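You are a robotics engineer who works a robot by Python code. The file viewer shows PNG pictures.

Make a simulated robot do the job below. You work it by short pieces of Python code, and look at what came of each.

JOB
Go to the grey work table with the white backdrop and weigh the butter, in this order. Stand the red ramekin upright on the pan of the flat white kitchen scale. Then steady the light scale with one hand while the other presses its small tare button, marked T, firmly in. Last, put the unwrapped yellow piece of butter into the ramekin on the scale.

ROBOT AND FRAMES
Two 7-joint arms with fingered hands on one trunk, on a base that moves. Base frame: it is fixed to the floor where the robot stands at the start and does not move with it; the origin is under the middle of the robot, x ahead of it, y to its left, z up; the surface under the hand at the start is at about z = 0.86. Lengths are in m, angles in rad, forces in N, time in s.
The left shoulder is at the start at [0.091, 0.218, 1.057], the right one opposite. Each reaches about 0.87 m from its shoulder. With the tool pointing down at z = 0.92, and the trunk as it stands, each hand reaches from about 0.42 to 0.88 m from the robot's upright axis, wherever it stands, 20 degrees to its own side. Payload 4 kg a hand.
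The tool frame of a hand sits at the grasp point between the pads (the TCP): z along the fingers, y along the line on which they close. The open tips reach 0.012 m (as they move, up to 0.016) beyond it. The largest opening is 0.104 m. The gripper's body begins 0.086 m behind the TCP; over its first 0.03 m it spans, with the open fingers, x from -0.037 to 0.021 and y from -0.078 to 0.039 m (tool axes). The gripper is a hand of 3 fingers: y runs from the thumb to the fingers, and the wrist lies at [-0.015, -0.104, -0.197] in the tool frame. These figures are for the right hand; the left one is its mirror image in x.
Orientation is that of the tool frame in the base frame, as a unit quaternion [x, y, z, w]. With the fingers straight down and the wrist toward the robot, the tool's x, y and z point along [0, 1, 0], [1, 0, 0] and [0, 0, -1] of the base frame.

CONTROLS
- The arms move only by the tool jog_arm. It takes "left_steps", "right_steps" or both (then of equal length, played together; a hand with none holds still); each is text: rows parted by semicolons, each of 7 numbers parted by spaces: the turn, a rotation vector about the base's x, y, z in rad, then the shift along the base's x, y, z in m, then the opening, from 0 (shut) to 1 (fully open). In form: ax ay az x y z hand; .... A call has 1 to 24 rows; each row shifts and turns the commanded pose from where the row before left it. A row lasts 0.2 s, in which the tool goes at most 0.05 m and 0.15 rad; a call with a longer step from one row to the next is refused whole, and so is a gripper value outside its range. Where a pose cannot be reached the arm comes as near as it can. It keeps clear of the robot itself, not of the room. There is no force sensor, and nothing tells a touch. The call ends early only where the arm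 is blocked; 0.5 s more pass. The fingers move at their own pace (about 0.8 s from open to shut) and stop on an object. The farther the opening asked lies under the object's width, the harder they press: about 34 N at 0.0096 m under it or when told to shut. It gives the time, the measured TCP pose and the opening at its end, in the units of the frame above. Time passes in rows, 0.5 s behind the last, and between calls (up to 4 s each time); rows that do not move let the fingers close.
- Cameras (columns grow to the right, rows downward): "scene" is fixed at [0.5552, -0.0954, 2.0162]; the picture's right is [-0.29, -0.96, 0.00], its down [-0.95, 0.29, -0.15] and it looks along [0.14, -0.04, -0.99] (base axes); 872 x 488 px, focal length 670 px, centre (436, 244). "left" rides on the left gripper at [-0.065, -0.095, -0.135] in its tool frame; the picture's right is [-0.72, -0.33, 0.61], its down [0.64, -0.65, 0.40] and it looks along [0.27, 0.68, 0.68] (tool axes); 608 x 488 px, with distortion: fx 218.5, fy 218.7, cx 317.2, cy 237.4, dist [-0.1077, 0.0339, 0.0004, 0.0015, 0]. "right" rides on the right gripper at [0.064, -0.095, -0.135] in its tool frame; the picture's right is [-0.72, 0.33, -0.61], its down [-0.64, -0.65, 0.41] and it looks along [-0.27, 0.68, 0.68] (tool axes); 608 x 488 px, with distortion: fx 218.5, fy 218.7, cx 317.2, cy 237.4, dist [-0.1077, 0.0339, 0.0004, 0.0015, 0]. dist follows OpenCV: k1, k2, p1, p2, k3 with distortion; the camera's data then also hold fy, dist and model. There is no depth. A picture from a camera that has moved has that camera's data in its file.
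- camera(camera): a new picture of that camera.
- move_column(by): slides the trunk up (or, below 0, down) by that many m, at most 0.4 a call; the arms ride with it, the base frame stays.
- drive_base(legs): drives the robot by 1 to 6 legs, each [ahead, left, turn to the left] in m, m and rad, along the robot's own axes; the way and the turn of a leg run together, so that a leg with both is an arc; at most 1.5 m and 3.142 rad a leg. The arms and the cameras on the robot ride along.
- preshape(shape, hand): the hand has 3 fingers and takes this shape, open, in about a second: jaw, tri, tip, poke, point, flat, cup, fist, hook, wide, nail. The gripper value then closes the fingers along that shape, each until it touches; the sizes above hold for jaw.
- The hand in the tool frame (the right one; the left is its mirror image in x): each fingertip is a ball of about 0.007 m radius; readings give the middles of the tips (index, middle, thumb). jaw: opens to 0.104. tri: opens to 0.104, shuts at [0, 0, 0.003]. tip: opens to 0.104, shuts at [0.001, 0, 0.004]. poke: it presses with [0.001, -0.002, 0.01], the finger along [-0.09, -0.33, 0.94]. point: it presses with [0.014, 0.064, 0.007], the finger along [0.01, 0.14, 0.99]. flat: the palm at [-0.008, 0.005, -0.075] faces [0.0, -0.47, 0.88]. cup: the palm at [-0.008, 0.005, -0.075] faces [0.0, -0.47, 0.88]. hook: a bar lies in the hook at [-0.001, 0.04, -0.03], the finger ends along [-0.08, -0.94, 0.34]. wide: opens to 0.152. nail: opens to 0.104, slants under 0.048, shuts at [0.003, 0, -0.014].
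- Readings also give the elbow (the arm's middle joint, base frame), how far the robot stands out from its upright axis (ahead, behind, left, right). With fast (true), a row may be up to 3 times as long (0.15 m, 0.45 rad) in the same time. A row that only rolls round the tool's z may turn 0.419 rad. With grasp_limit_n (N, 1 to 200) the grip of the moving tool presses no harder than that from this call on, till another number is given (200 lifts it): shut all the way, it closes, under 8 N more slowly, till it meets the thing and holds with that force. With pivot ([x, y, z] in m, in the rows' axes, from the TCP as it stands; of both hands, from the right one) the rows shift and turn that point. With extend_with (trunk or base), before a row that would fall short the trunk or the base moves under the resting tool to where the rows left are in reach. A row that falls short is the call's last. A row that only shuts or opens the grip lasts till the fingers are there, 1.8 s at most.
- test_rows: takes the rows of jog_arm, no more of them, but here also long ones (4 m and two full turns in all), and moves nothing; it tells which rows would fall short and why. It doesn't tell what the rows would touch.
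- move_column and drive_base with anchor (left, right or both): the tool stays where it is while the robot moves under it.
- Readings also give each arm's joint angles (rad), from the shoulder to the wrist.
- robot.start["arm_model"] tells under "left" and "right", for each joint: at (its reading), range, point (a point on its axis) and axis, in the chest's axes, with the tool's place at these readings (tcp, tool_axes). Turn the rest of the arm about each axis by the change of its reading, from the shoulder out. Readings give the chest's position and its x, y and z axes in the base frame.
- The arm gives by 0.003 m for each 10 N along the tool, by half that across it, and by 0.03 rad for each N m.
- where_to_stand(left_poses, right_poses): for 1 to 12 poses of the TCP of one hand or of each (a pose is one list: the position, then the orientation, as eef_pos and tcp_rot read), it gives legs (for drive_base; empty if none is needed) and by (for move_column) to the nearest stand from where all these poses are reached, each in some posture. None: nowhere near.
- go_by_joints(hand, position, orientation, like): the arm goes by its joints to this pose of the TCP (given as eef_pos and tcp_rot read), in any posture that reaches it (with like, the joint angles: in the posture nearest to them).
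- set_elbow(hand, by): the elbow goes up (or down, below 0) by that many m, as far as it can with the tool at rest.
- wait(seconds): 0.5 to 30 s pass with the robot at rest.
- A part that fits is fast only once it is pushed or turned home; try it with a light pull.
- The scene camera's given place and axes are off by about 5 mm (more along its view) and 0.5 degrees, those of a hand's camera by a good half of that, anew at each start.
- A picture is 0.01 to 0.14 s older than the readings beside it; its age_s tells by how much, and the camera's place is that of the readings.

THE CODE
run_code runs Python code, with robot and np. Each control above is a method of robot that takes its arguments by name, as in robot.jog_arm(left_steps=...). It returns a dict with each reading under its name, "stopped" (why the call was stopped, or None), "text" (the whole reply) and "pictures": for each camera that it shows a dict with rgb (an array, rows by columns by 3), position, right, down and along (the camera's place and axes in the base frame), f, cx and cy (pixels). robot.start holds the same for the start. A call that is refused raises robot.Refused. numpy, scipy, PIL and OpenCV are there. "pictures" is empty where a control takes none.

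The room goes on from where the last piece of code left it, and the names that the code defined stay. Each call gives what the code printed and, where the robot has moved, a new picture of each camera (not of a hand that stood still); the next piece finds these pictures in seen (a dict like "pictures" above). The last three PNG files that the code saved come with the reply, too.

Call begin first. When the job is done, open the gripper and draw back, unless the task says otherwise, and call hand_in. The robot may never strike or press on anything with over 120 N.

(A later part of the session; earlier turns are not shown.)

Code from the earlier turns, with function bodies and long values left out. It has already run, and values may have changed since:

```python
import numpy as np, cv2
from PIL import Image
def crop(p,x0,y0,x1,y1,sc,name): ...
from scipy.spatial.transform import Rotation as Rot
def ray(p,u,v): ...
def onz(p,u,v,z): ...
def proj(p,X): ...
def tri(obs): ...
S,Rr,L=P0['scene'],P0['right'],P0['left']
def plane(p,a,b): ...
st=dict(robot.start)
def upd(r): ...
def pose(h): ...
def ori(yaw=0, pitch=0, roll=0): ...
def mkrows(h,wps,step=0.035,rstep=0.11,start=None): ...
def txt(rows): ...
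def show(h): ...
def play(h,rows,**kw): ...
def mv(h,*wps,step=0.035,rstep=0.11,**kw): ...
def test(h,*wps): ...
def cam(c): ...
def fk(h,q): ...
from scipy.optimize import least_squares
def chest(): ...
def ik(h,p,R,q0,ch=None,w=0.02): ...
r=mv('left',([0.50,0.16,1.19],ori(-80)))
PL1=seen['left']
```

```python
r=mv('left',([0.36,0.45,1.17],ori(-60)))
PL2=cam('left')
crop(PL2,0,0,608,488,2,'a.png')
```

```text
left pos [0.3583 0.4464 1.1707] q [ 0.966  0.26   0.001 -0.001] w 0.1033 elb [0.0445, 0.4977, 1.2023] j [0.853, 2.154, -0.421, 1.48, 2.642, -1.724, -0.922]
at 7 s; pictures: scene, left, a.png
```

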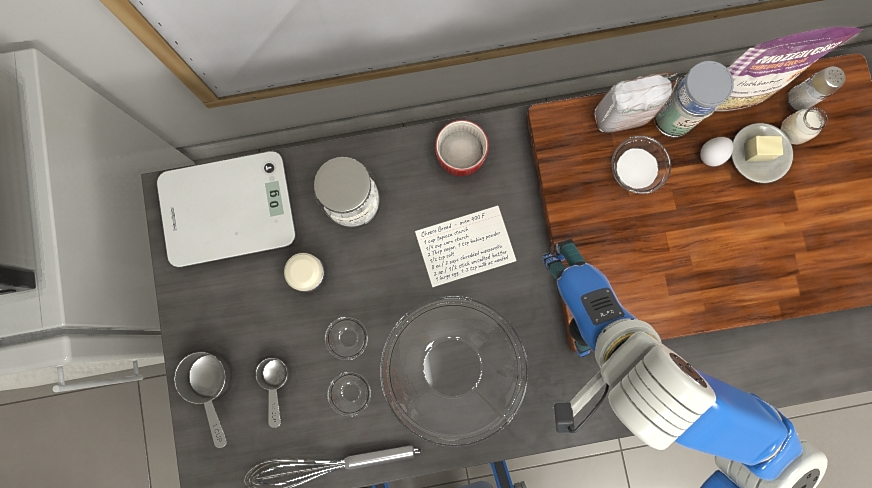

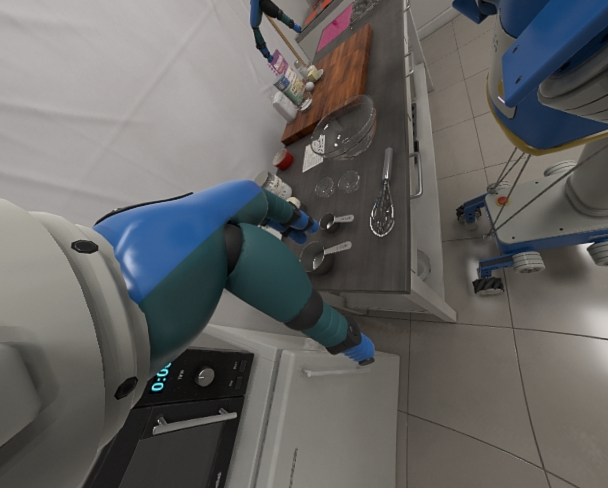

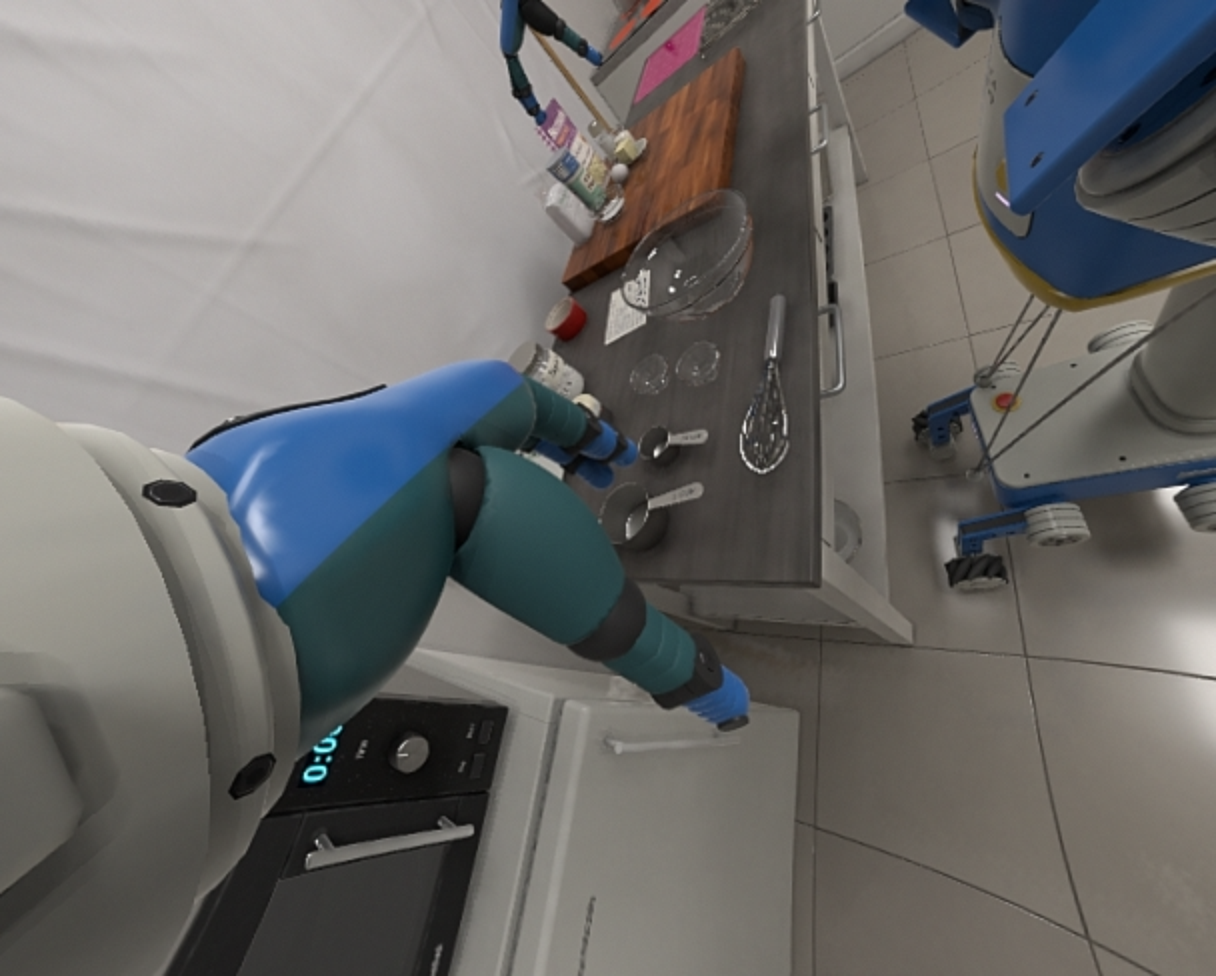

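```python
print('leg foot',onz(PL2,456,322,0),onz(PL2,456,312,0))
print('top corner',onz(PL2,408,292,0.865),onz(PL2,405,100,0.865))
for z in (0.1,0.15,0.2): print('shelf',z,onz(PL2,444,297,z),onz(PL2,438,180,z))
print('wheels',onz(PL2,473,286,0.05),onz(PL2,456,212,0.05),onz(PL2,490,294,0.04))
print('handle',onz(PL2,421,192,0.79),onz(PL2,419,153,0.79))
for uv in [(487,95),(495,118),(520,150)]:
    o,d=ray(PL2,*uv); t=(0-o[1])/d[1]; print(uv,'at y=0',o+t*d, 'y=.1',o+(0.1-o[1])/d[1]*d)
def PQ(p,R): return list(map(float,p))+list(map(float,R.as_quat()))
def wts(**k):
    r=robot.where_to_stand(**k); print(r['text'].replace('\n',' '))
wts(right_poses=[PQ([0.85,-0.23,0.89],ori(0))])
wts(right_poses=[PQ([0.88,-0.23,0.89],ori(0))])
wts(right_poses=[PQ([0.90,-0.23,0.89],ori(0))])
wts(left_poses=[PQ([0.88,0.2,0.92],ori(0))])
wts(right_poses=[PQ([0.923,0.094,0.895],ori(0,20))],left_poses=[PQ([0.83,0.29,0.895],ori(0,0))])
wts(right_poses=[PQ([0.923,0.094,0.895],ori(0,10))],left_poses=[PQ([0.83,0.29,0.895],ori(0,0))])
```

```text
leg foot [0.404  0.3478 0.    ] [0.3962 0.2993 0.    ]
top corner [0.3809 0.3877 0.865 ] [ 0.3144 -0.2052  0.865 ]
shelf 0.1 [0.4269 0.2399 0.1   ] [ 0.3376 -0.469   0.1   ]
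shelf 0.15 [0.4197 0.2506 0.15  ] [ 0.3341 -0.4289  0.15  ]
shelf 0.2 [0.4125 0.2613 0.2   ] [ 0.3306 -0.3888  0.2   ]
wheels [0.2947 0.1886 0.05  ] [ 0.2898 -0.2433  0.05  ] [0.2333 0.2321 0.04  ]
handle [0.3374 0.105  0.79  ] [ 0.3208 -0.0372  0.79  ]
(487, 95) at y=0 [0.1473 0.     0.9087] y=.1 [0.1688 0.1    0.9884]
(495, 118) at y=0 [0.1357 0.     0.8378] y=.1 [0.1595 0.1    0.9318]
(520, 150) at y=0 [0.0849 0.     0.6951] y=.1 [0.1189 0.1    0.8177]
legs: [[0.0, -0.15, 0.0], [0.0, 0.0, 1.047]] by: 0.0
legs: [[0.075, -0.15, 0.0], [0.0, 0.0, 1.571]] by: 0.0
legs: [[0.075, -0.225, 0.0], [0.0, 0.0, 1.571]] by: 0.0
legs: [[0.075, 0.0, 0.0], [0.0, 0.0, -0.262]] by: 0.0
legs: [[0.15, 0.3, 0.0], [0.0, 0.0, -0.262]] by: 0.0
legs: [[0.15, 0.3, 0.0], [0.0, 0.0, -0.262]] by: 0.0
at 7 s; pictures: scene
```

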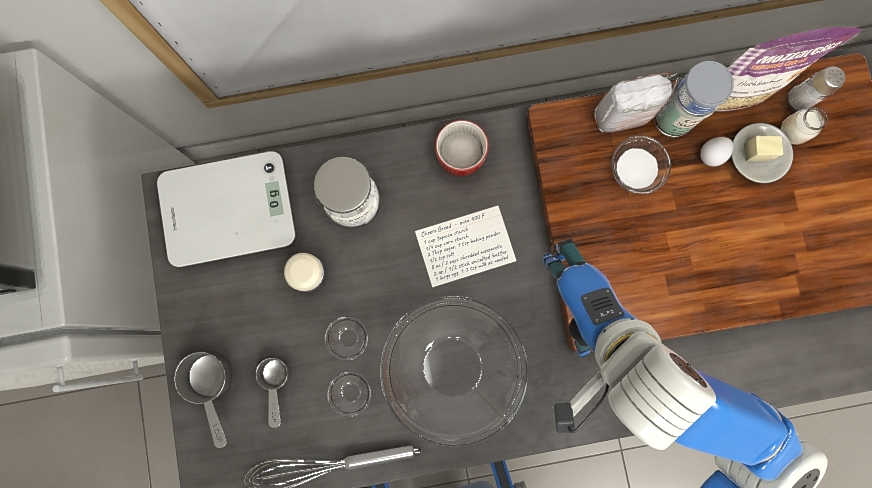

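```python
r=mv('left',([0.55,0.24,1.17],ori(-10,15)))
PL3=cam('left')
ch0=(np.array([0.003,0,1.034]),np.eye(3))
for x in (0.78,0.80,0.82,0.84,0.86,0.88):
    for pit in (0,10):
        q,e,er,pts=ik('right',[x,-0.218,0.885],ori(0,pit),np.array([1.6,0.8,-0.6,0.8,-1.7,1.2,-2.4]),ch0)
        print(x,pit,q,e,er,pts[3])
```

```text
left pos [0.5517 0.2439 1.1704] q [0.761 0.635 0.087 0.1  ] w 0.104 elb [0.2503, 0.4815, 1.1347] j [1.4, 1.393, -0.504, 1.881, 1.433, -1.524, 0.649]
0.78 0 [ 1.3362  0.7792 -0.9832  1.0306 -2.0446  1.1547 -2.613 ] 0.0 0.0 [ 0.3814 -0.355   1.0383]
0.78 10 [ 1.2418  0.8666 -0.9645  1.253  -2.2174  1.0385 -2.4413] 0.0 0.0 [ 0.3632 -0.3867  1.0222]
0.8 0 [ 1.3756  0.7039 -0.983   0.8653 -2.0288  1.1233 -2.6979] 0.0 0.0 [ 0.3918 -0.3303  1.0418]
0.8 10 [ 1.2778  0.8102 -0.977   1.1252 -2.1929  1.0031 -2.5038] 0.0 0.0 [ 0.3737 -0.3687  1.025 ]
0.82 0 [ 1.4272  0.6055 -0.9721  0.6468 -2.0081  1.0837 -2.8131] 0.0 0.0 [ 0.4023 -0.2968  1.0478]
0.82 10 [ 1.3169  0.7452 -0.9865  0.9785 -2.1618  0.9644 -2.5787] 0.0 0.0 [ 0.3842 -0.3474  1.0285]
0.84 0 [ 1.5427  0.4731 -1.1737  0.3042 -1.7526  0.9768 -2.982 ] 0.0019 0.01 [ 0.4108 -0.2443  1.0661]
0.84 10 [ 1.3618  0.6656 -0.9895  0.7999 -2.1215  0.9207 -2.6755] 0.0 0.0 [ 0.3948 -0.3206  1.0332]
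0.86 0 [ 1.5591  0.4538 -1.3066  0.2628 -1.6334  0.9014 -2.982 ] 0.0116 0.059 [ 0.4114 -0.2366  1.0657]
0.86 10 [ 1.4234  0.552  -0.9746  0.5449 -2.0634  0.8651 -2.8241] 0.0 0.0 [ 0.4056 -0.2812  1.0411]
0.88 0 [ 1.557   0.437  -1.3287  0.2359 -1.6197  0.8427 -2.982 ] 0.0221 0.107 [ 0.4117 -0.2317  1.0627]
0.88 10 [ 1.5256  0.4368 -1.2255  0.2466 -1.7314  0.7435 -2.982 ] 0.0055 0.025 [ 0.4117 -0.2348  1.0556]
at 10 s; pictures: scene, left
```

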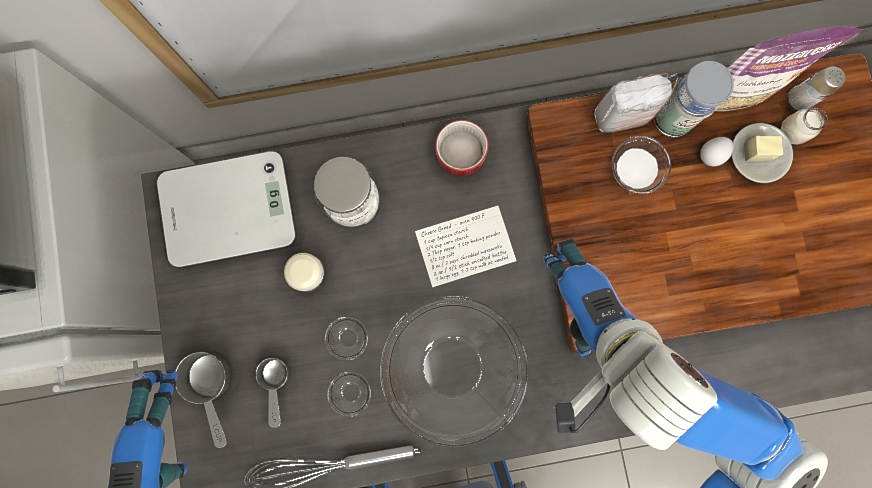

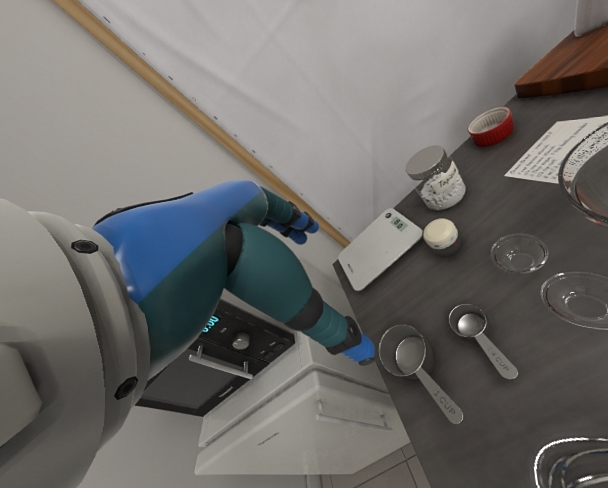

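```python
r=mv('left',([0.76,0.27,1.03],ori(0,10)))
PL4=cam('left')
r=mv('left',([0.80,0.22,1.03],ori(-40,15)))
PL5=cam('left')
crop(PL4,300,60,608,330,3.5,'a.png')
crop(PL5,220,60,560,420,3,'b.png')
```

```text
left pos [0.758  0.2696 1.03  ] q [0.704 0.705 0.059 0.06 ] w 0.104 elb [0.3498, 0.4048, 1.0789] j [1.372, 0.984, -0.777, 1.248, 1.072, -1.278, 0.499]
left pos [0.8018 0.2189 1.0282] q [0.898 0.42  0.055 0.12 ] w 0.104 elb [0.3889, 0.3351, 1.0806] j [1.466, 0.724, -0.59, 0.637, 1.524, -1.201, -0.59]
at 15 s; pictures: scene, left, a.png, b.png
```

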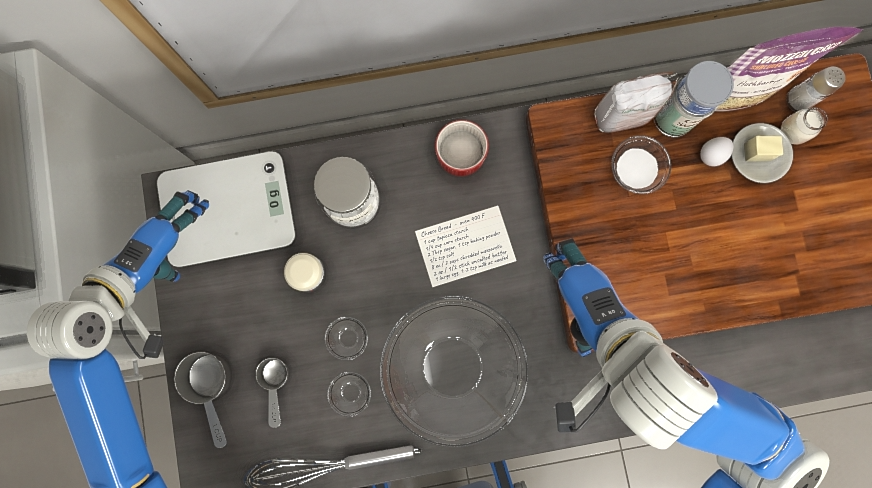

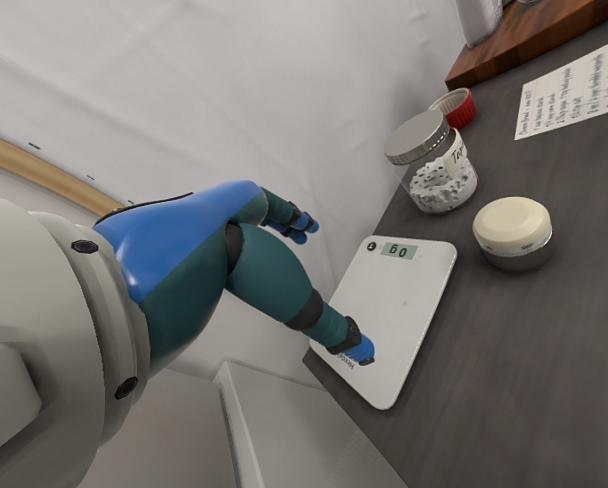

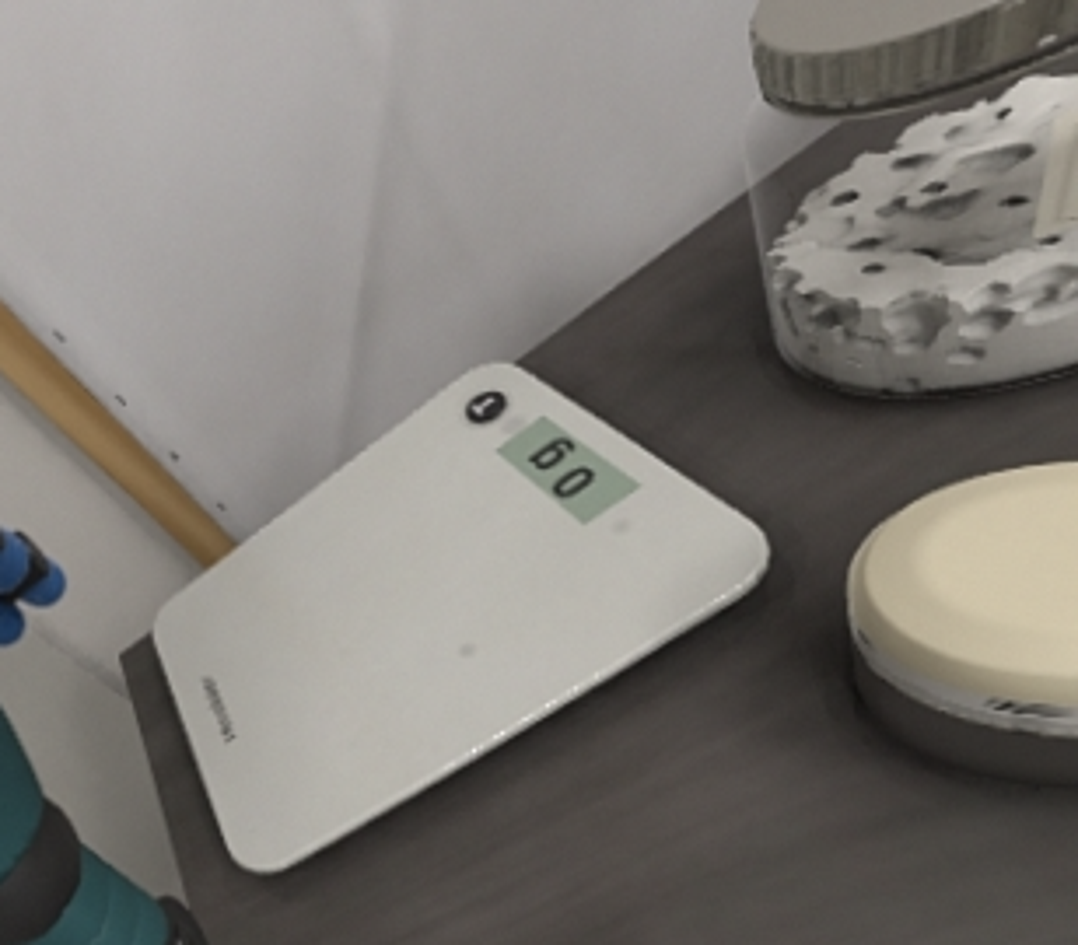

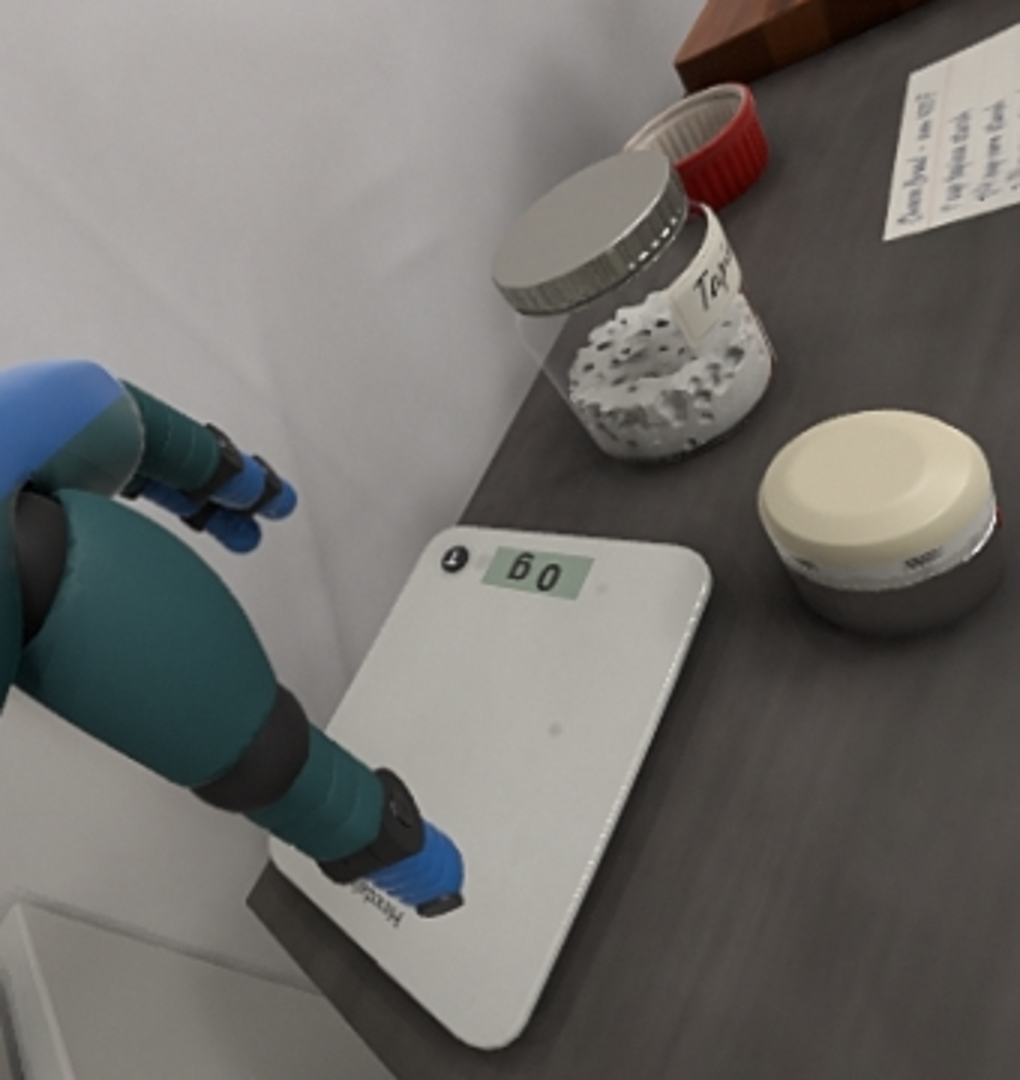

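```python
OBS=[]  # (camera kind, picture, point name, u, v)
def add(kind,p,x0,y0,sc,**pts):
    for n,(X,Y) in pts.items(): OBS.append((kind,p,n,x0+X/sc,y0+Y/sc))
add('left',PL4,300,60,3.5,T=(486,406),a=(497,449),b=(543,416),c=(640,485),d=(586,524),sm=(467,650),s2=(621,526),tc=(119,656))
add('left',PL5,220,60,3,T=(455,559),a=(482,583),b=(499,546),c=(594,558),d=(577,600),sm=(555,730),s2=(602,589),tc=(247,903),P1=(885,239),P2=(911,71))
add('scene',S,140,110,4,T=(516,231),a=(500,293),b=(554,284),c=(576,416),d=(522,427),sm=(386,494),s2=(543,444),tc=(5,259))
add('left',L,290,90,4,T=(267,473),a=(271,507),b=(294,487),c=(333,549),d=(309,568),sm=(236,646),P1=(741,412))
add('right',Rr,40,30,4,T=(606,344),a=(565,341),b=(585,364),c=(503,389),d=(481,364),sm=(366,285),P1=(678,723))
crop(S,400,190,540,300,7,'a.png')
crop(PL1,250,190,400,470,4,'b.png')
crop(Rr,170,190,300,300,7,'c.png')
```

```text
at 15 s; pictures: a.png, b.png, c.png
```

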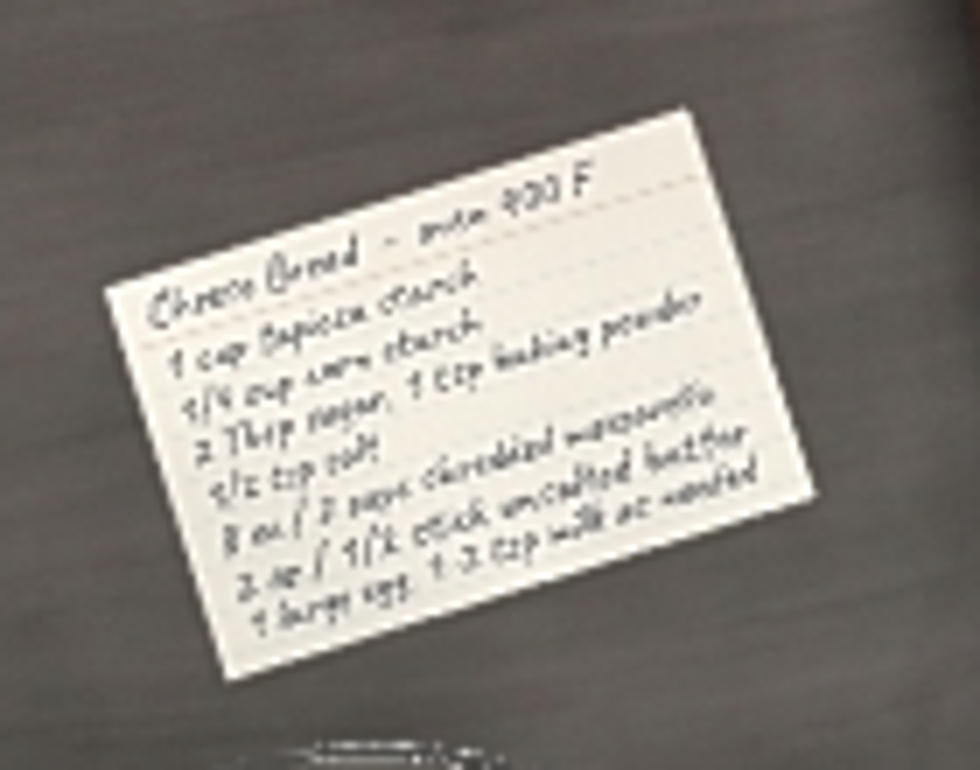

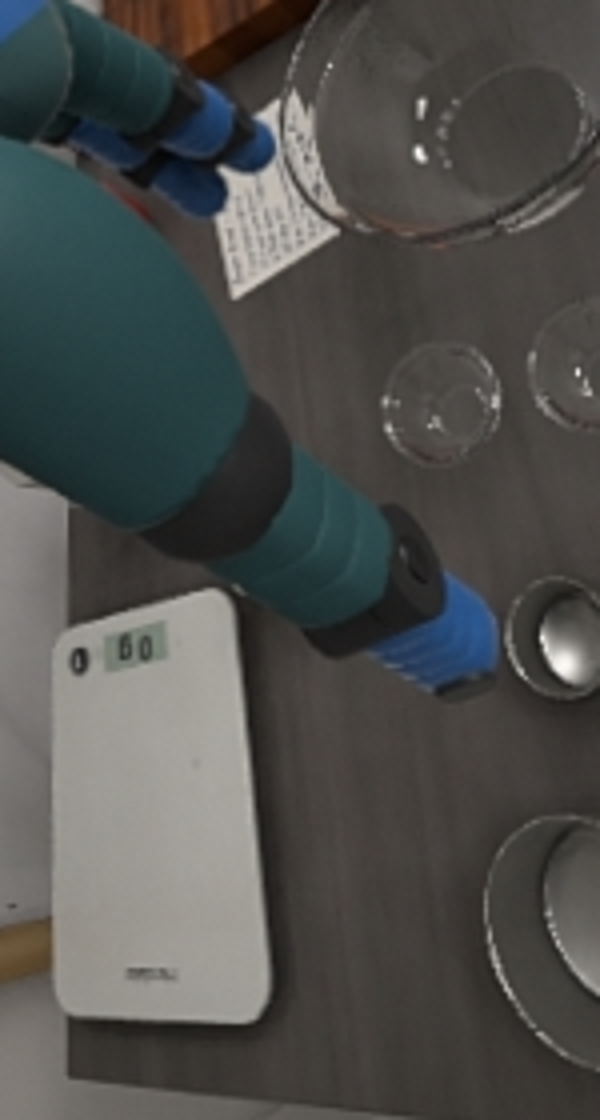

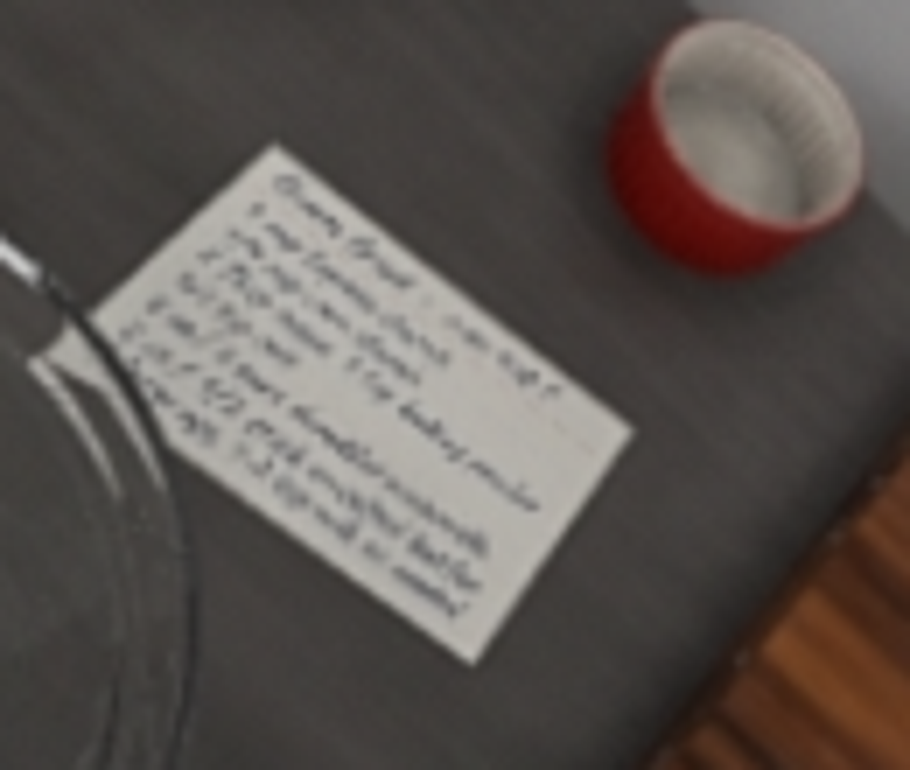

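```python
add('scene',S,400,190,7,P1=(103,289),P2=(687,106),P3=(818,495),P4=(228,683))
add('left',PL1,250,190,4,T=(79,661),a=(105,672),b=(104,635),c=(165,621),d=(168,659),sm=(195,763),tc=(67,1077),P1=(233,301))
add('right',Rr,170,190,7,P2=(636,431),P3=(474,667))
add('left',L,0,0,2,P2=(1083,280))
CAL={k:np.zeros(6) for k in('left','right','scene')}
def fix(kind,p,c=None):
    c=CAL[kind] if c is None else c
    M=np.array([p['right'],p['down'],p['along']]).T
    U,_,Vt=np.linalg.svd(M);M=U@Vt
    M2=M@Rot.from_rotvec(c[:3]).as_matrix()
    q=dict(p);q['right'],q['down'],q['along']=M2.T;q['position']=np.array(p['position'])+M@c[3:]
    return q
PLANES=[['a','b','c','d','sm','s2'],['P1','P2','P3','P4','tc']]
def BA(verbose=True):
    global PTS
    names=sorted({o[2] for o in OBS});kinds=['left','right','scene']
    pics=[]
    for o in OBS:
        if not any(o[1] is q for k,q in pics): pics.append((o[0],o[1]))
    X0=[]
    for n in names:
        ob=[(o[1],o[3],o[4]) for o in OBS if o[2]==n]
        X0.append(tri(ob)[0] if len(ob)>1 else onz(*ob[0],0.865))
    nP=len(names)
    def f(x,det=False):
        C={k:x[6*i:6*i+6] for i,k in enumerate(kinds)};X=x[18:18+3*nP].reshape(-1,3);E=x[18+3*nP:].reshape(-1,6);res=[];D=[]
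        for j,(k,p) in enumerate(pics):
            q=fix(k,p,C[k]+E[j]);ob=[o for o in OBS if o[1] is p]
            e=proj(q,X[[names.index(o[2]) for o in ob]])-np.array([o[3:5] for o in ob]);res+=list(e.ravel()/0.4)
            D.append((k,j,[(o[2],round(float(np.linalg.norm(a)),1)) for o,a in zip(ob,e)]))
            res+=list(E[j]/(np.array([.002]*3+[.0007]*3) if k!='scene' else 1e-5))
        for k in kinds:
            s=1 if k=='scene' else 0.6
            res+=list(C[k]/(s*np.array([.008,.008,.008,.005,.005,.008])))
        for pl in PLANES:
            z=np.array([X[names.index(n),2] for n in pl if n in names]);res+=list((z-z.mean())/0.0007)
        return D if det else np.array(res)
    s=least_squares(f,np.r_[np.zeros(18),np.ravel(X0),np.zeros(6*len(pics))],loss='soft_l1',f_scale=2,x_scale=0.01)
    for i,k in enumerate(kinds): CAL[k]=s.x[6*i:6*i+6]
    PTS=dict(zip(names,s.x[18:18+3*nP].reshape(-1,3)))
    if verbose:
        print(CAL)
        for n in names: print(n,PTS[n])
        for d in f(s.x,True): print(d)
BA()
```

```text
{'left': array([-0.0071, -0.0064,  0.0046, -0.0014,  0.0008,  0.0026]), 'right': array([-0.0037, -0.0043,  0.0004, -0.0012,  0.0019, -0.0022]), 'scene': array([-0.0047, -0.0029, -0.0049, -0.0002,  0.0009,  0.0031])}
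P1 [ 0.7446 -0.1114  0.8622]
P2 [ 0.7466 -0.2635  0.8621]
P3 [ 0.644  -0.2651  0.8619]
P4 [ 0.6417 -0.1124  0.8619]
T [0.921  0.0997 0.8812]
a [0.897  0.1129 0.8798]
b [0.8938 0.0908 0.8809]
c [0.8353 0.0966 0.8807]
d [0.8379 0.1187 0.8795]
s2 [0.8272 0.1126 0.8801]
sm [0.8261 0.1826 0.8801]
tc [0.9801 0.3223 0.8616]
('left', 0, [('T', 0.2), ('a', 0.0), ('b', 0.3), ('c', 0.2), ('d', 0.0), ('sm', 0.1), ('s2', 0.0), ('tc', 0.1)])
('left', 1, [('T', 0.1), ('a', 0.3), ('b', 0.3), ('c', 0.3), ('d', 0.2), ('sm', 0.2), ('s2', 0.2), ('tc', 0.2), ('P1', 0.1), ('P2', 0.3)])
('scene', 2, [('T', 0.2), ('a', 0.4), ('b', 0.5), ('c', 0.5), ('d', 0.6), ('sm', 0.1), ('s2', 0.2), ('tc', 0.3), ('P1', 0.3), ('P2', 0.1), ('P3', 0.1), ('P4', 0.0)])
('left', 3, [('T', 0.2), ('a', 0.3), ('b', 0.6), ('c', 0.2), ('d', 1.0), ('sm', 0.1), ('P1', 0.3), ('P2', 0.4)])
('right', 4, [('T', 0.1), ('a', 0.7), ('b', 0.8), ('c', 0.9), ('d', 0.6), ('sm', 0.2), ('P1', 0.2), ('P2', 0.1), ('P3', 0.1)])
('left', 5, [('T', 0.2), ('a', 0.1), ('b', 0.5), ('c', 0.1), ('d', 0.3), ('sm', 0.3), ('tc', 0.3), ('P1', 0.1)])
at 15 s; pictures: none, as the robot has not moved
```

```python
Sf=fix('scene',S);Lf=fix('left',L);Rf=fix('right',Rr)
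def circ(c,r,z,n=72):
    a=np.linspace(0,2*np.pi,n,endpoint=False);return np.c_[c[0]+r*np.cos(a),c[1]+r*np.sin(a),np.full(n,z)]
def overlay(p,sets,box,sc,name):
    x0,y0,x1,y1=box
    im=np.array(Image.fromarray(p['rgb']).crop(box).resize((int((x1-x0)*sc),int((y1-y0)*sc)),Image.BICUBIC))
    for X,col in sets:
        for u,v in proj(p,X): cv2.circle(im,(int((u-x0)*sc),int((v-y0)*sc)),2,col,-1)
    if name: Image.fromarray(im).save(name)
    return im
c,res=tri([(Sf,400+434/7,90+385/7),(Rf,170+757/7,190+123/7),(Lf,290+753/4,90+117/4)]);print(c,res)
a=onz(Sf,400+245/7,90+385/7,c[2]);b=onz(Sf,400+624/7,90+385/7,c[2]);print('diam',np.linalg.norm(a-b))
sets=[(circ(c,np.linalg.norm(a-b)/2,c[2]),(0,255,0)),(circ(c,0.041,0.863),(0,255,255))]
ims=[overlay(Sf,sets,(425,110,500,185),6,None),overlay(Rf,sets,(245,180,295+5,235),450/55,None),overlay(Lf,sets,(445,90,520,165),6,None),overlay(fix('left',PL5),sets,(420,70,495,145),6,None)]
Image.fromarray(np.vstack([np.hstack([i[:449,:449] for i in ims[:2]]),np.hstack([i[:449,:449] for i in ims[2:]])])).save('a.png')
for X,Y in [(130,238),(490,172),(572,210),(618,480),(580,546),(180,625),(108,585),(70,310)]: print(onz(Sf,140+X/4,110+Y/4,0.880))
print('jar',tri([(Sf,140+809/4,110+297/4),(Rf,40+703/4,30+402/4),(Lf,290+432/4,90+313/4)]))
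print('timer',tri([(Sf,140+650/4,110+646/4),(Rf,40+350/4,30+412/4),(Lf,290+432/4,90+637/4)]))
```

```text
[ 0.855  -0.2289  0.9076] [0.0013, 0.0015, 0.0017]
diam 0.09209221609419099
[0.967  0.2612 0.88  ]
[0.9504 0.104  0.88  ]
[0.9237 0.0742 0.88  ]
[0.8031 0.0859 0.88  ]
[0.7802 0.1089 0.88  ]
[0.7965 0.2805 0.88  ]
[0.822  0.3058 0.88  ]
[0.9434 0.2935 0.88  ]
jar (array([ 0.8266, -0.0216,  0.9877]), [0.0013, 0.0016, 0.0013])
timer (array([0.722 , 0.0834, 0.9253]), [0.0013, 0.001, 0.0021])
at 15 s; pictures: a.png
```

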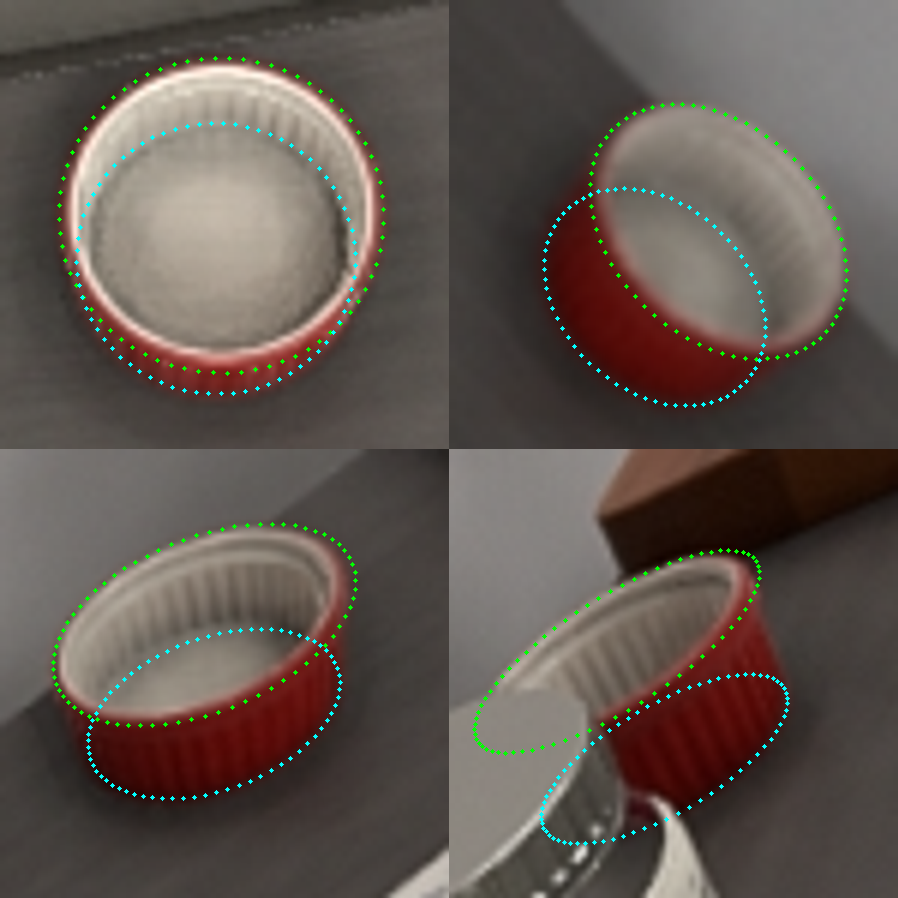

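```python
RAM=np.array([0.8555,-0.2283,0.908])
r=mv('left',([0.60,0.27,1.10],ori(-7,15)))
r=upd(robot.move_column(by=0.08)); print(r['text'])
def fkb(h,q):
    c,A=chest();a,B,pts=fk(h,np.array(q));return A@a+c,Rot.from_matrix(A@B),pts@A.T+c
qa=np.array([1.3,1.1,-0.7,1.4,-1.72,0.5,-2.47]);qb=qa.copy();qb[4:]=[1.42,-0.5,0.67]
for t in np.linspace(0,1,5):
    p,R,pts=fkb('right',qa+(qb-qa)*t);print(p,R.as_matrix()[:,2],pts[3],pts[5])
```

```text
left pos [0.5976 0.2721 1.1008] q [0.743 0.657 0.088 0.098] w 0.104 elb [0.2434, 0.4968, 1.0999] j [1.243, 1.408, -0.555, 1.873, 1.323, -1.365, 0.648]
clock: 18.9
left_eef_pos: [0.5983, 0.2711, 1.1798]
left_tcp_rot: [0.743, 0.656, 0.087, 0.097]
left_grip_width: 0.104
left_shape: jaw
left_fingertips: [[-0.0056, 0.0573, 0.0026], [0.0114, 0.0585, 0.004], [0.0007, -0.059, 0.0029]]
left_joint angles: [1.243, 1.407, -0.557, 1.873, 1.323, -1.365, 0.648]
left_elbow: [0.2462, 0.4931, 1.1832]
right_eef_pos: [0.5545, -0.2636, 1.2681]
right_tcp_rot: [0.707, 0.707, 0.0, -0.001]
right_grip_width: 0.1037
right_shape: jaw
right_fingertips: [[0.0061, 0.0578, 0.003], [-0.0112, 0.0593, 0.0037], [0.0003, -0.0592, 0.0017]]
right_joint angles: [1.614, 1.227, -0.609, 1.585, -1.726, 1.883, -2.477]
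right_elbow: [0.2925, -0.4443, 1.2371]
trunk travel left (down, up): [-0.525, 0.415]
robot x, y, heading: [-0.0008, -0.001, -0.0]
stands out: [0.67, 0.306, 0.569, 0.521]
chest position: [0.0029, 0.0004, 1.1086]
chest axes: [[1.0, 0.0, -0.0028], [0.0, 1.0, -0.0001], [0.0028, 0.0001, 1.0]]
[ 0.7577 -0.1748  1.2647] [ 0.52    0.6734 -0.5255] [ 0.3242 -0.4381  1.1488] [ 0.5822 -0.3108  1.2922]
[ 0.7195 -0.1578  1.3805] [0.1687 0.8514 0.4967] [ 0.3242 -0.4381  1.1488] [ 0.5822 -0.3108  1.2922]
[ 0.7573 -0.2381  1.4111] [ 0.5816 -0.0166  0.8133] [ 0.3242 -0.4381  1.1488] [ 0.5822 -0.3108  1.2922]
[ 0.7952 -0.251   1.3261] [ 0.9839 -0.1434 -0.1065] [ 0.3242 -0.4381  1.1488] [ 0.5822 -0.3108  1.2922]
[ 0.7579 -0.1749  1.2646] [ 0.5213  0.6717 -0.5263] [ 0.3242 -0.4381  1.1488] [ 0.5822 -0.3108  1.2921]
at 19 s; pictures: scene, right, left
```

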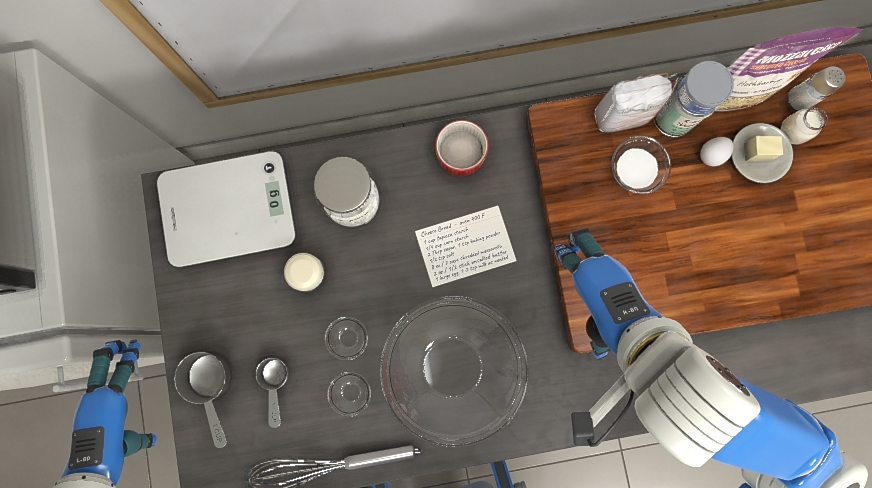

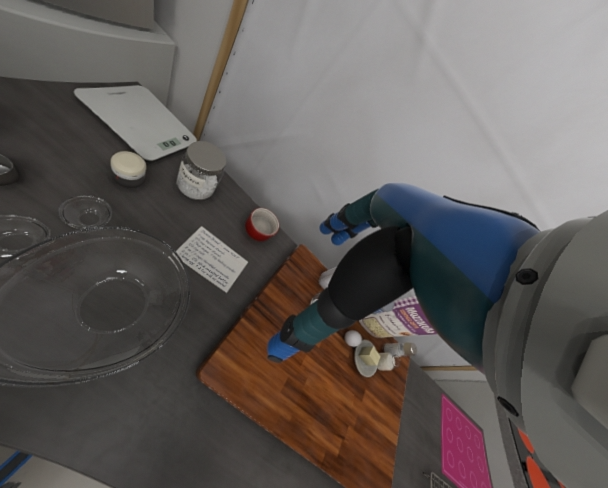

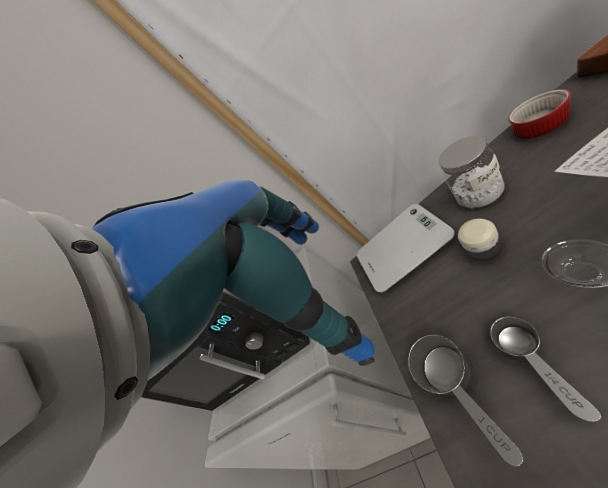

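```python
def gbj(h,p,R,like):
    r=upd(robot.go_by_joints(hand=h,position=list(map(float,p)),orientation=list(map(float,R.as_quat())),like=list(map(float,like))));show(h);return r
p,R,_=fkb('right',qa)
try:
    gbj('right',p,R,qa)
    gbj('right',p,R,qb)
    q,e,er,pts=ik('right',[0.62,-0.27,1.16],ori(0,10),qb);print(q,e,er)
    gbj('right',[0.62,-0.27,1.16],ori(0,10),q)
except robot.Refused as e: print('refused',e)
```

```text
right pos [ 0.7579 -0.1751  1.2666] q [ 0.548  0.681  0.487 -0.01 ] w 0.1036 elb [0.2928, -0.4434, 1.2415] j [1.724, 1.274, -1.422, 1.428, -1.292, 0.169, -2.525]
right pos [ 0.758  -0.1734  1.2643] q [ 0.549  0.679  0.488 -0.013] w 0.1036 elb [0.3002, -0.4487, 1.2169] j [1.6, 1.255, -1.227, 1.426, 1.67, -0.25, 0.717]
[ 1.4664  1.3919 -0.8904  1.7822  1.3249 -1.3528  0.7643] 0.0 0.0
right pos [ 0.6205 -0.2699  1.1609] q [0.704 0.704 0.064 0.061] w 0.1036 elb [0.2605, -0.4808, 1.2052] j [1.452, 1.386, -0.855, 1.784, 1.319, -1.372, 0.764]
at 28 s; pictures: scene, right
```

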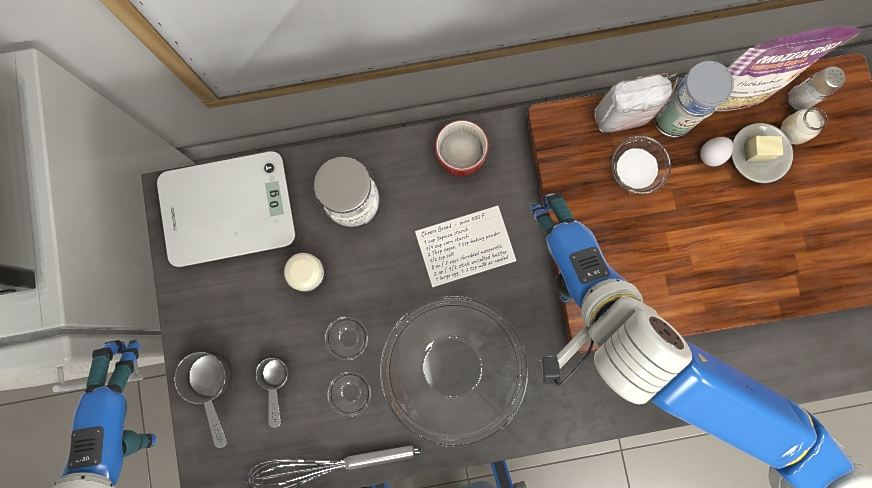

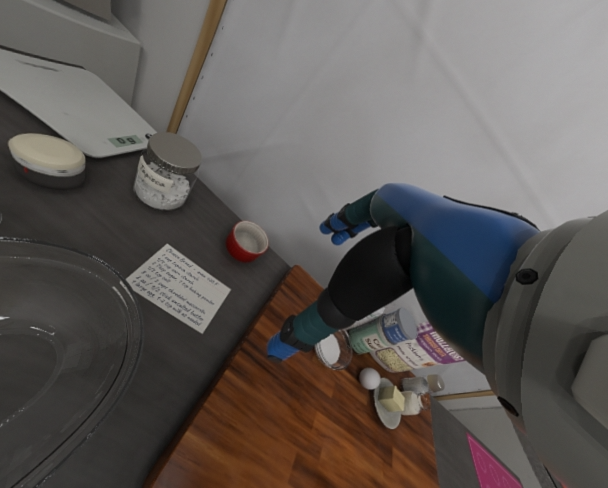

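```python
PR1=seen['right']
e1,e2=onz(Sf,141,174,0.8615),onz(Sf,520,105,0.8615);print(e1,e2,np.degrees(np.arctan2(e1[0]-e2[0],e1[1]-e2[1])))
f1,f2=onz(Sf,400,478.5,0.8615),onz(Sf,870,390,0.8615);print(f1,f2,np.degrees(np.arctan2(f1[0]-f2[0],f1[1]-f2[1])))
P2f=fix('left',PL2)
TH=np.radians(-7.0);nU=np.array([np.cos(TH),np.sin(TH),0]);nV=np.array([-np.sin(TH),np.cos(TH),0])
def uv(p): return np.array([np.dot(p,nU),np.dot(p,nV),p[2]])
def W(u,v,z): return u*nU+v*nV+np.array([0,0,z])
print('front',uv(f1),uv(f2),'back',uv(e1),uv(e2))
print('leg',uv(onz(P2f,456,322,0)),uv(onz(P2f,456,312,0)),'corner',uv(onz(P2f,408,292,0.8615)))
for z in (0.1,0.2,0.3): print('shelf',uv(onz(P2f,444,297,z)),uv(onz(P2f,438,180,z)),uv(onz(P2f,431,110,z)))
print('wheel',onz(P2f,473,286,0.05),onz(P2f,456,212,0.05))
print('ram',uv(RAM),'T',uv(PTS['T']))
crop(PL2,380,150,560,340,5,'a.png')
```

```text
[0.9819 0.3221 0.8615] [ 0.9094 -0.356   0.8615] 6.099393922140287
[0.3547 0.0299 0.8615] [ 0.2647 -0.7668  0.8615] 6.447533718499588
front [0.3485 0.073  0.8615] [ 0.3562 -0.7288  0.8615] back [0.9353 0.4394 0.8615] [ 0.946  -0.2425  0.8615]
leg [0.3701 0.4051 0.    ] [0.3684 0.356  0.    ] corner [0.3375 0.4346 0.8615]
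shelf [0.4055 0.3004 0.1   ] [ 0.4051 -0.409   0.1   ] [ 0.4091 -1.0702  0.1   ]
shelf [0.388 0.319 0.2  ] [ 0.3876 -0.3315  0.2   ] [ 0.3913 -0.9377  0.2   ]
shelf [0.3704 0.3376 0.3   ] [ 0.37   -0.2539  0.3   ] [ 0.3734 -0.8053  0.3   ]
wheel [0.3077 0.1976 0.05  ] [ 0.3042 -0.2317  0.05  ]
ram [ 0.8769 -0.1223  0.908 ] T [0.9019 0.2112 0.8812]
at 28 s; pictures: a.png
```

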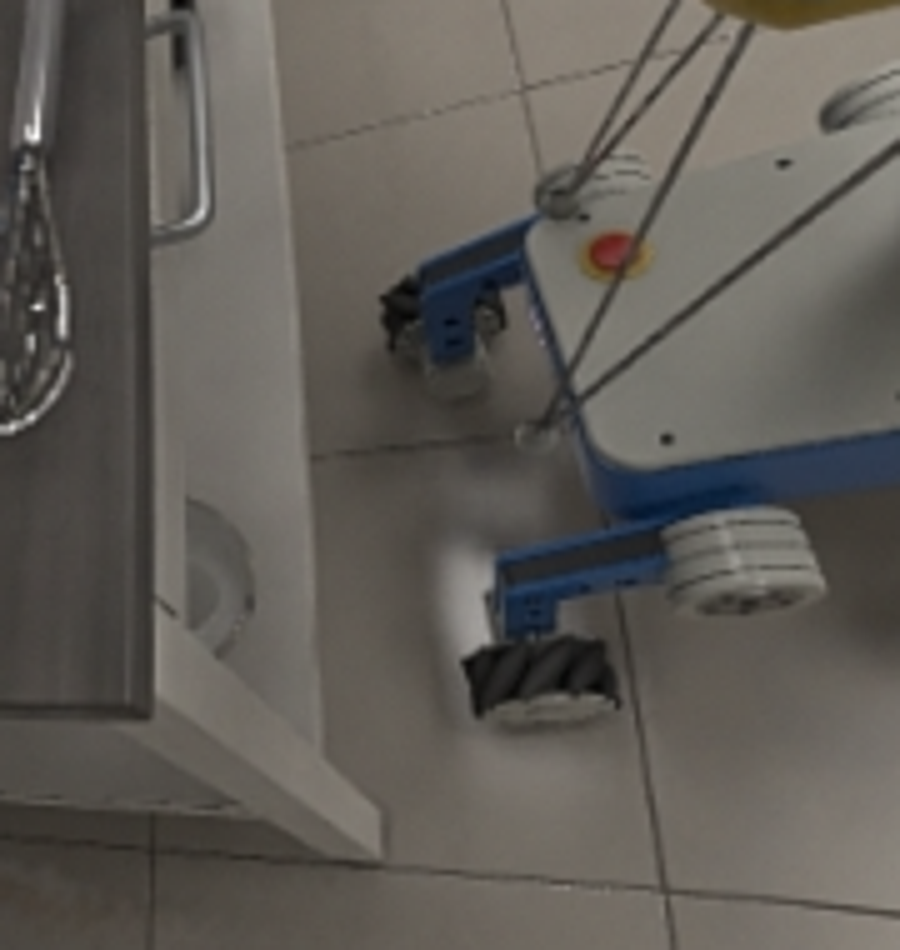

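```python
TH=np.radians(-6.3);nU=np.array([np.cos(TH),np.sin(TH),0]);nV=np.array([-np.sin(TH),np.cos(TH),0])
def base():
    x,y,h=st['robot x, y, heading'];return np.r_[uv(np.array([x,y,0]))[:2],np.degrees(h)]
def drive(u,v,hd=None,**k):
    x,y,h=st['robot x, y, heading'];d=W(u,v,0)[:2]-[x,y]
    hd=TH if hd is None else np.radians(hd)
    legs=[]
    if abs(hd-h)>0.008: legs.append([0,0,float(hd-h)]);h=hd
    legs.append([float(d[0]*np.cos(h)+d[1]*np.sin(h)),float(-d[0]*np.sin(h)+d[1]*np.cos(h)),0.0])
    r=upd(robot.drive_base(legs=legs,**k));print('base u,v,hd',base(),'clock',st['clock']);
    if r.get('stopped'): print(r['text'])
    return r
drive(0.01,0.09)
r=drive(0.05,0.09)
print(r['text'])
```

```text
base u,v,hd [ 0.0099  0.0937 -6.1306] clock 30.8
base u,v,hd [ 0.0512  0.0952 -6.2452] clock 32.4
clock: 32.4
left_eef_pos: [0.6824, 0.2967, 1.18]
left_tcp_rot: [0.777, 0.616, 0.08, 0.104]
left_grip_width: 0.104
left_shape: jaw
left_fingertips: [[-0.0056, 0.0573, 0.0026], [0.0114, 0.0585, 0.004], [0.0007, -0.059, 0.0029]]
left_joint angles: [1.248, 1.408, -0.555, 1.868, 1.33, -1.372, 0.642]
left_elbow: [0.3579, 0.55, 1.1798]
right_eef_pos: [0.6464, -0.2421, 1.1636]
right_tcp_rot: [0.74, 0.666, 0.058, 0.066]
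right_grip_width: 0.1036
right_shape: jaw
right_fingertips: [[0.0061, 0.0578, 0.003], [-0.0112, 0.0593, 0.0037], [0.0003, -0.0592, 0.0017]]
right_joint angles: [1.456, 1.382, -0.855, 1.785, 1.319, -1.377, 0.766]
right_elbow: [0.2687, -0.4193, 1.2042]
trunk travel left (down, up): [-0.523, 0.417]
robot x, y, heading: [0.0613, 0.089, -0.109]
stands out: [0.69, 0.345, 0.574, 0.544]
chest position: [0.0623, 0.0901, 1.1071]
chest axes: [[0.9942, -0.1077, -0.0013], [0.1077, 0.9942, -0.0048], [0.0019, 0.0047, 1.0]]
at 32 s; pictures: scene, right, left
```

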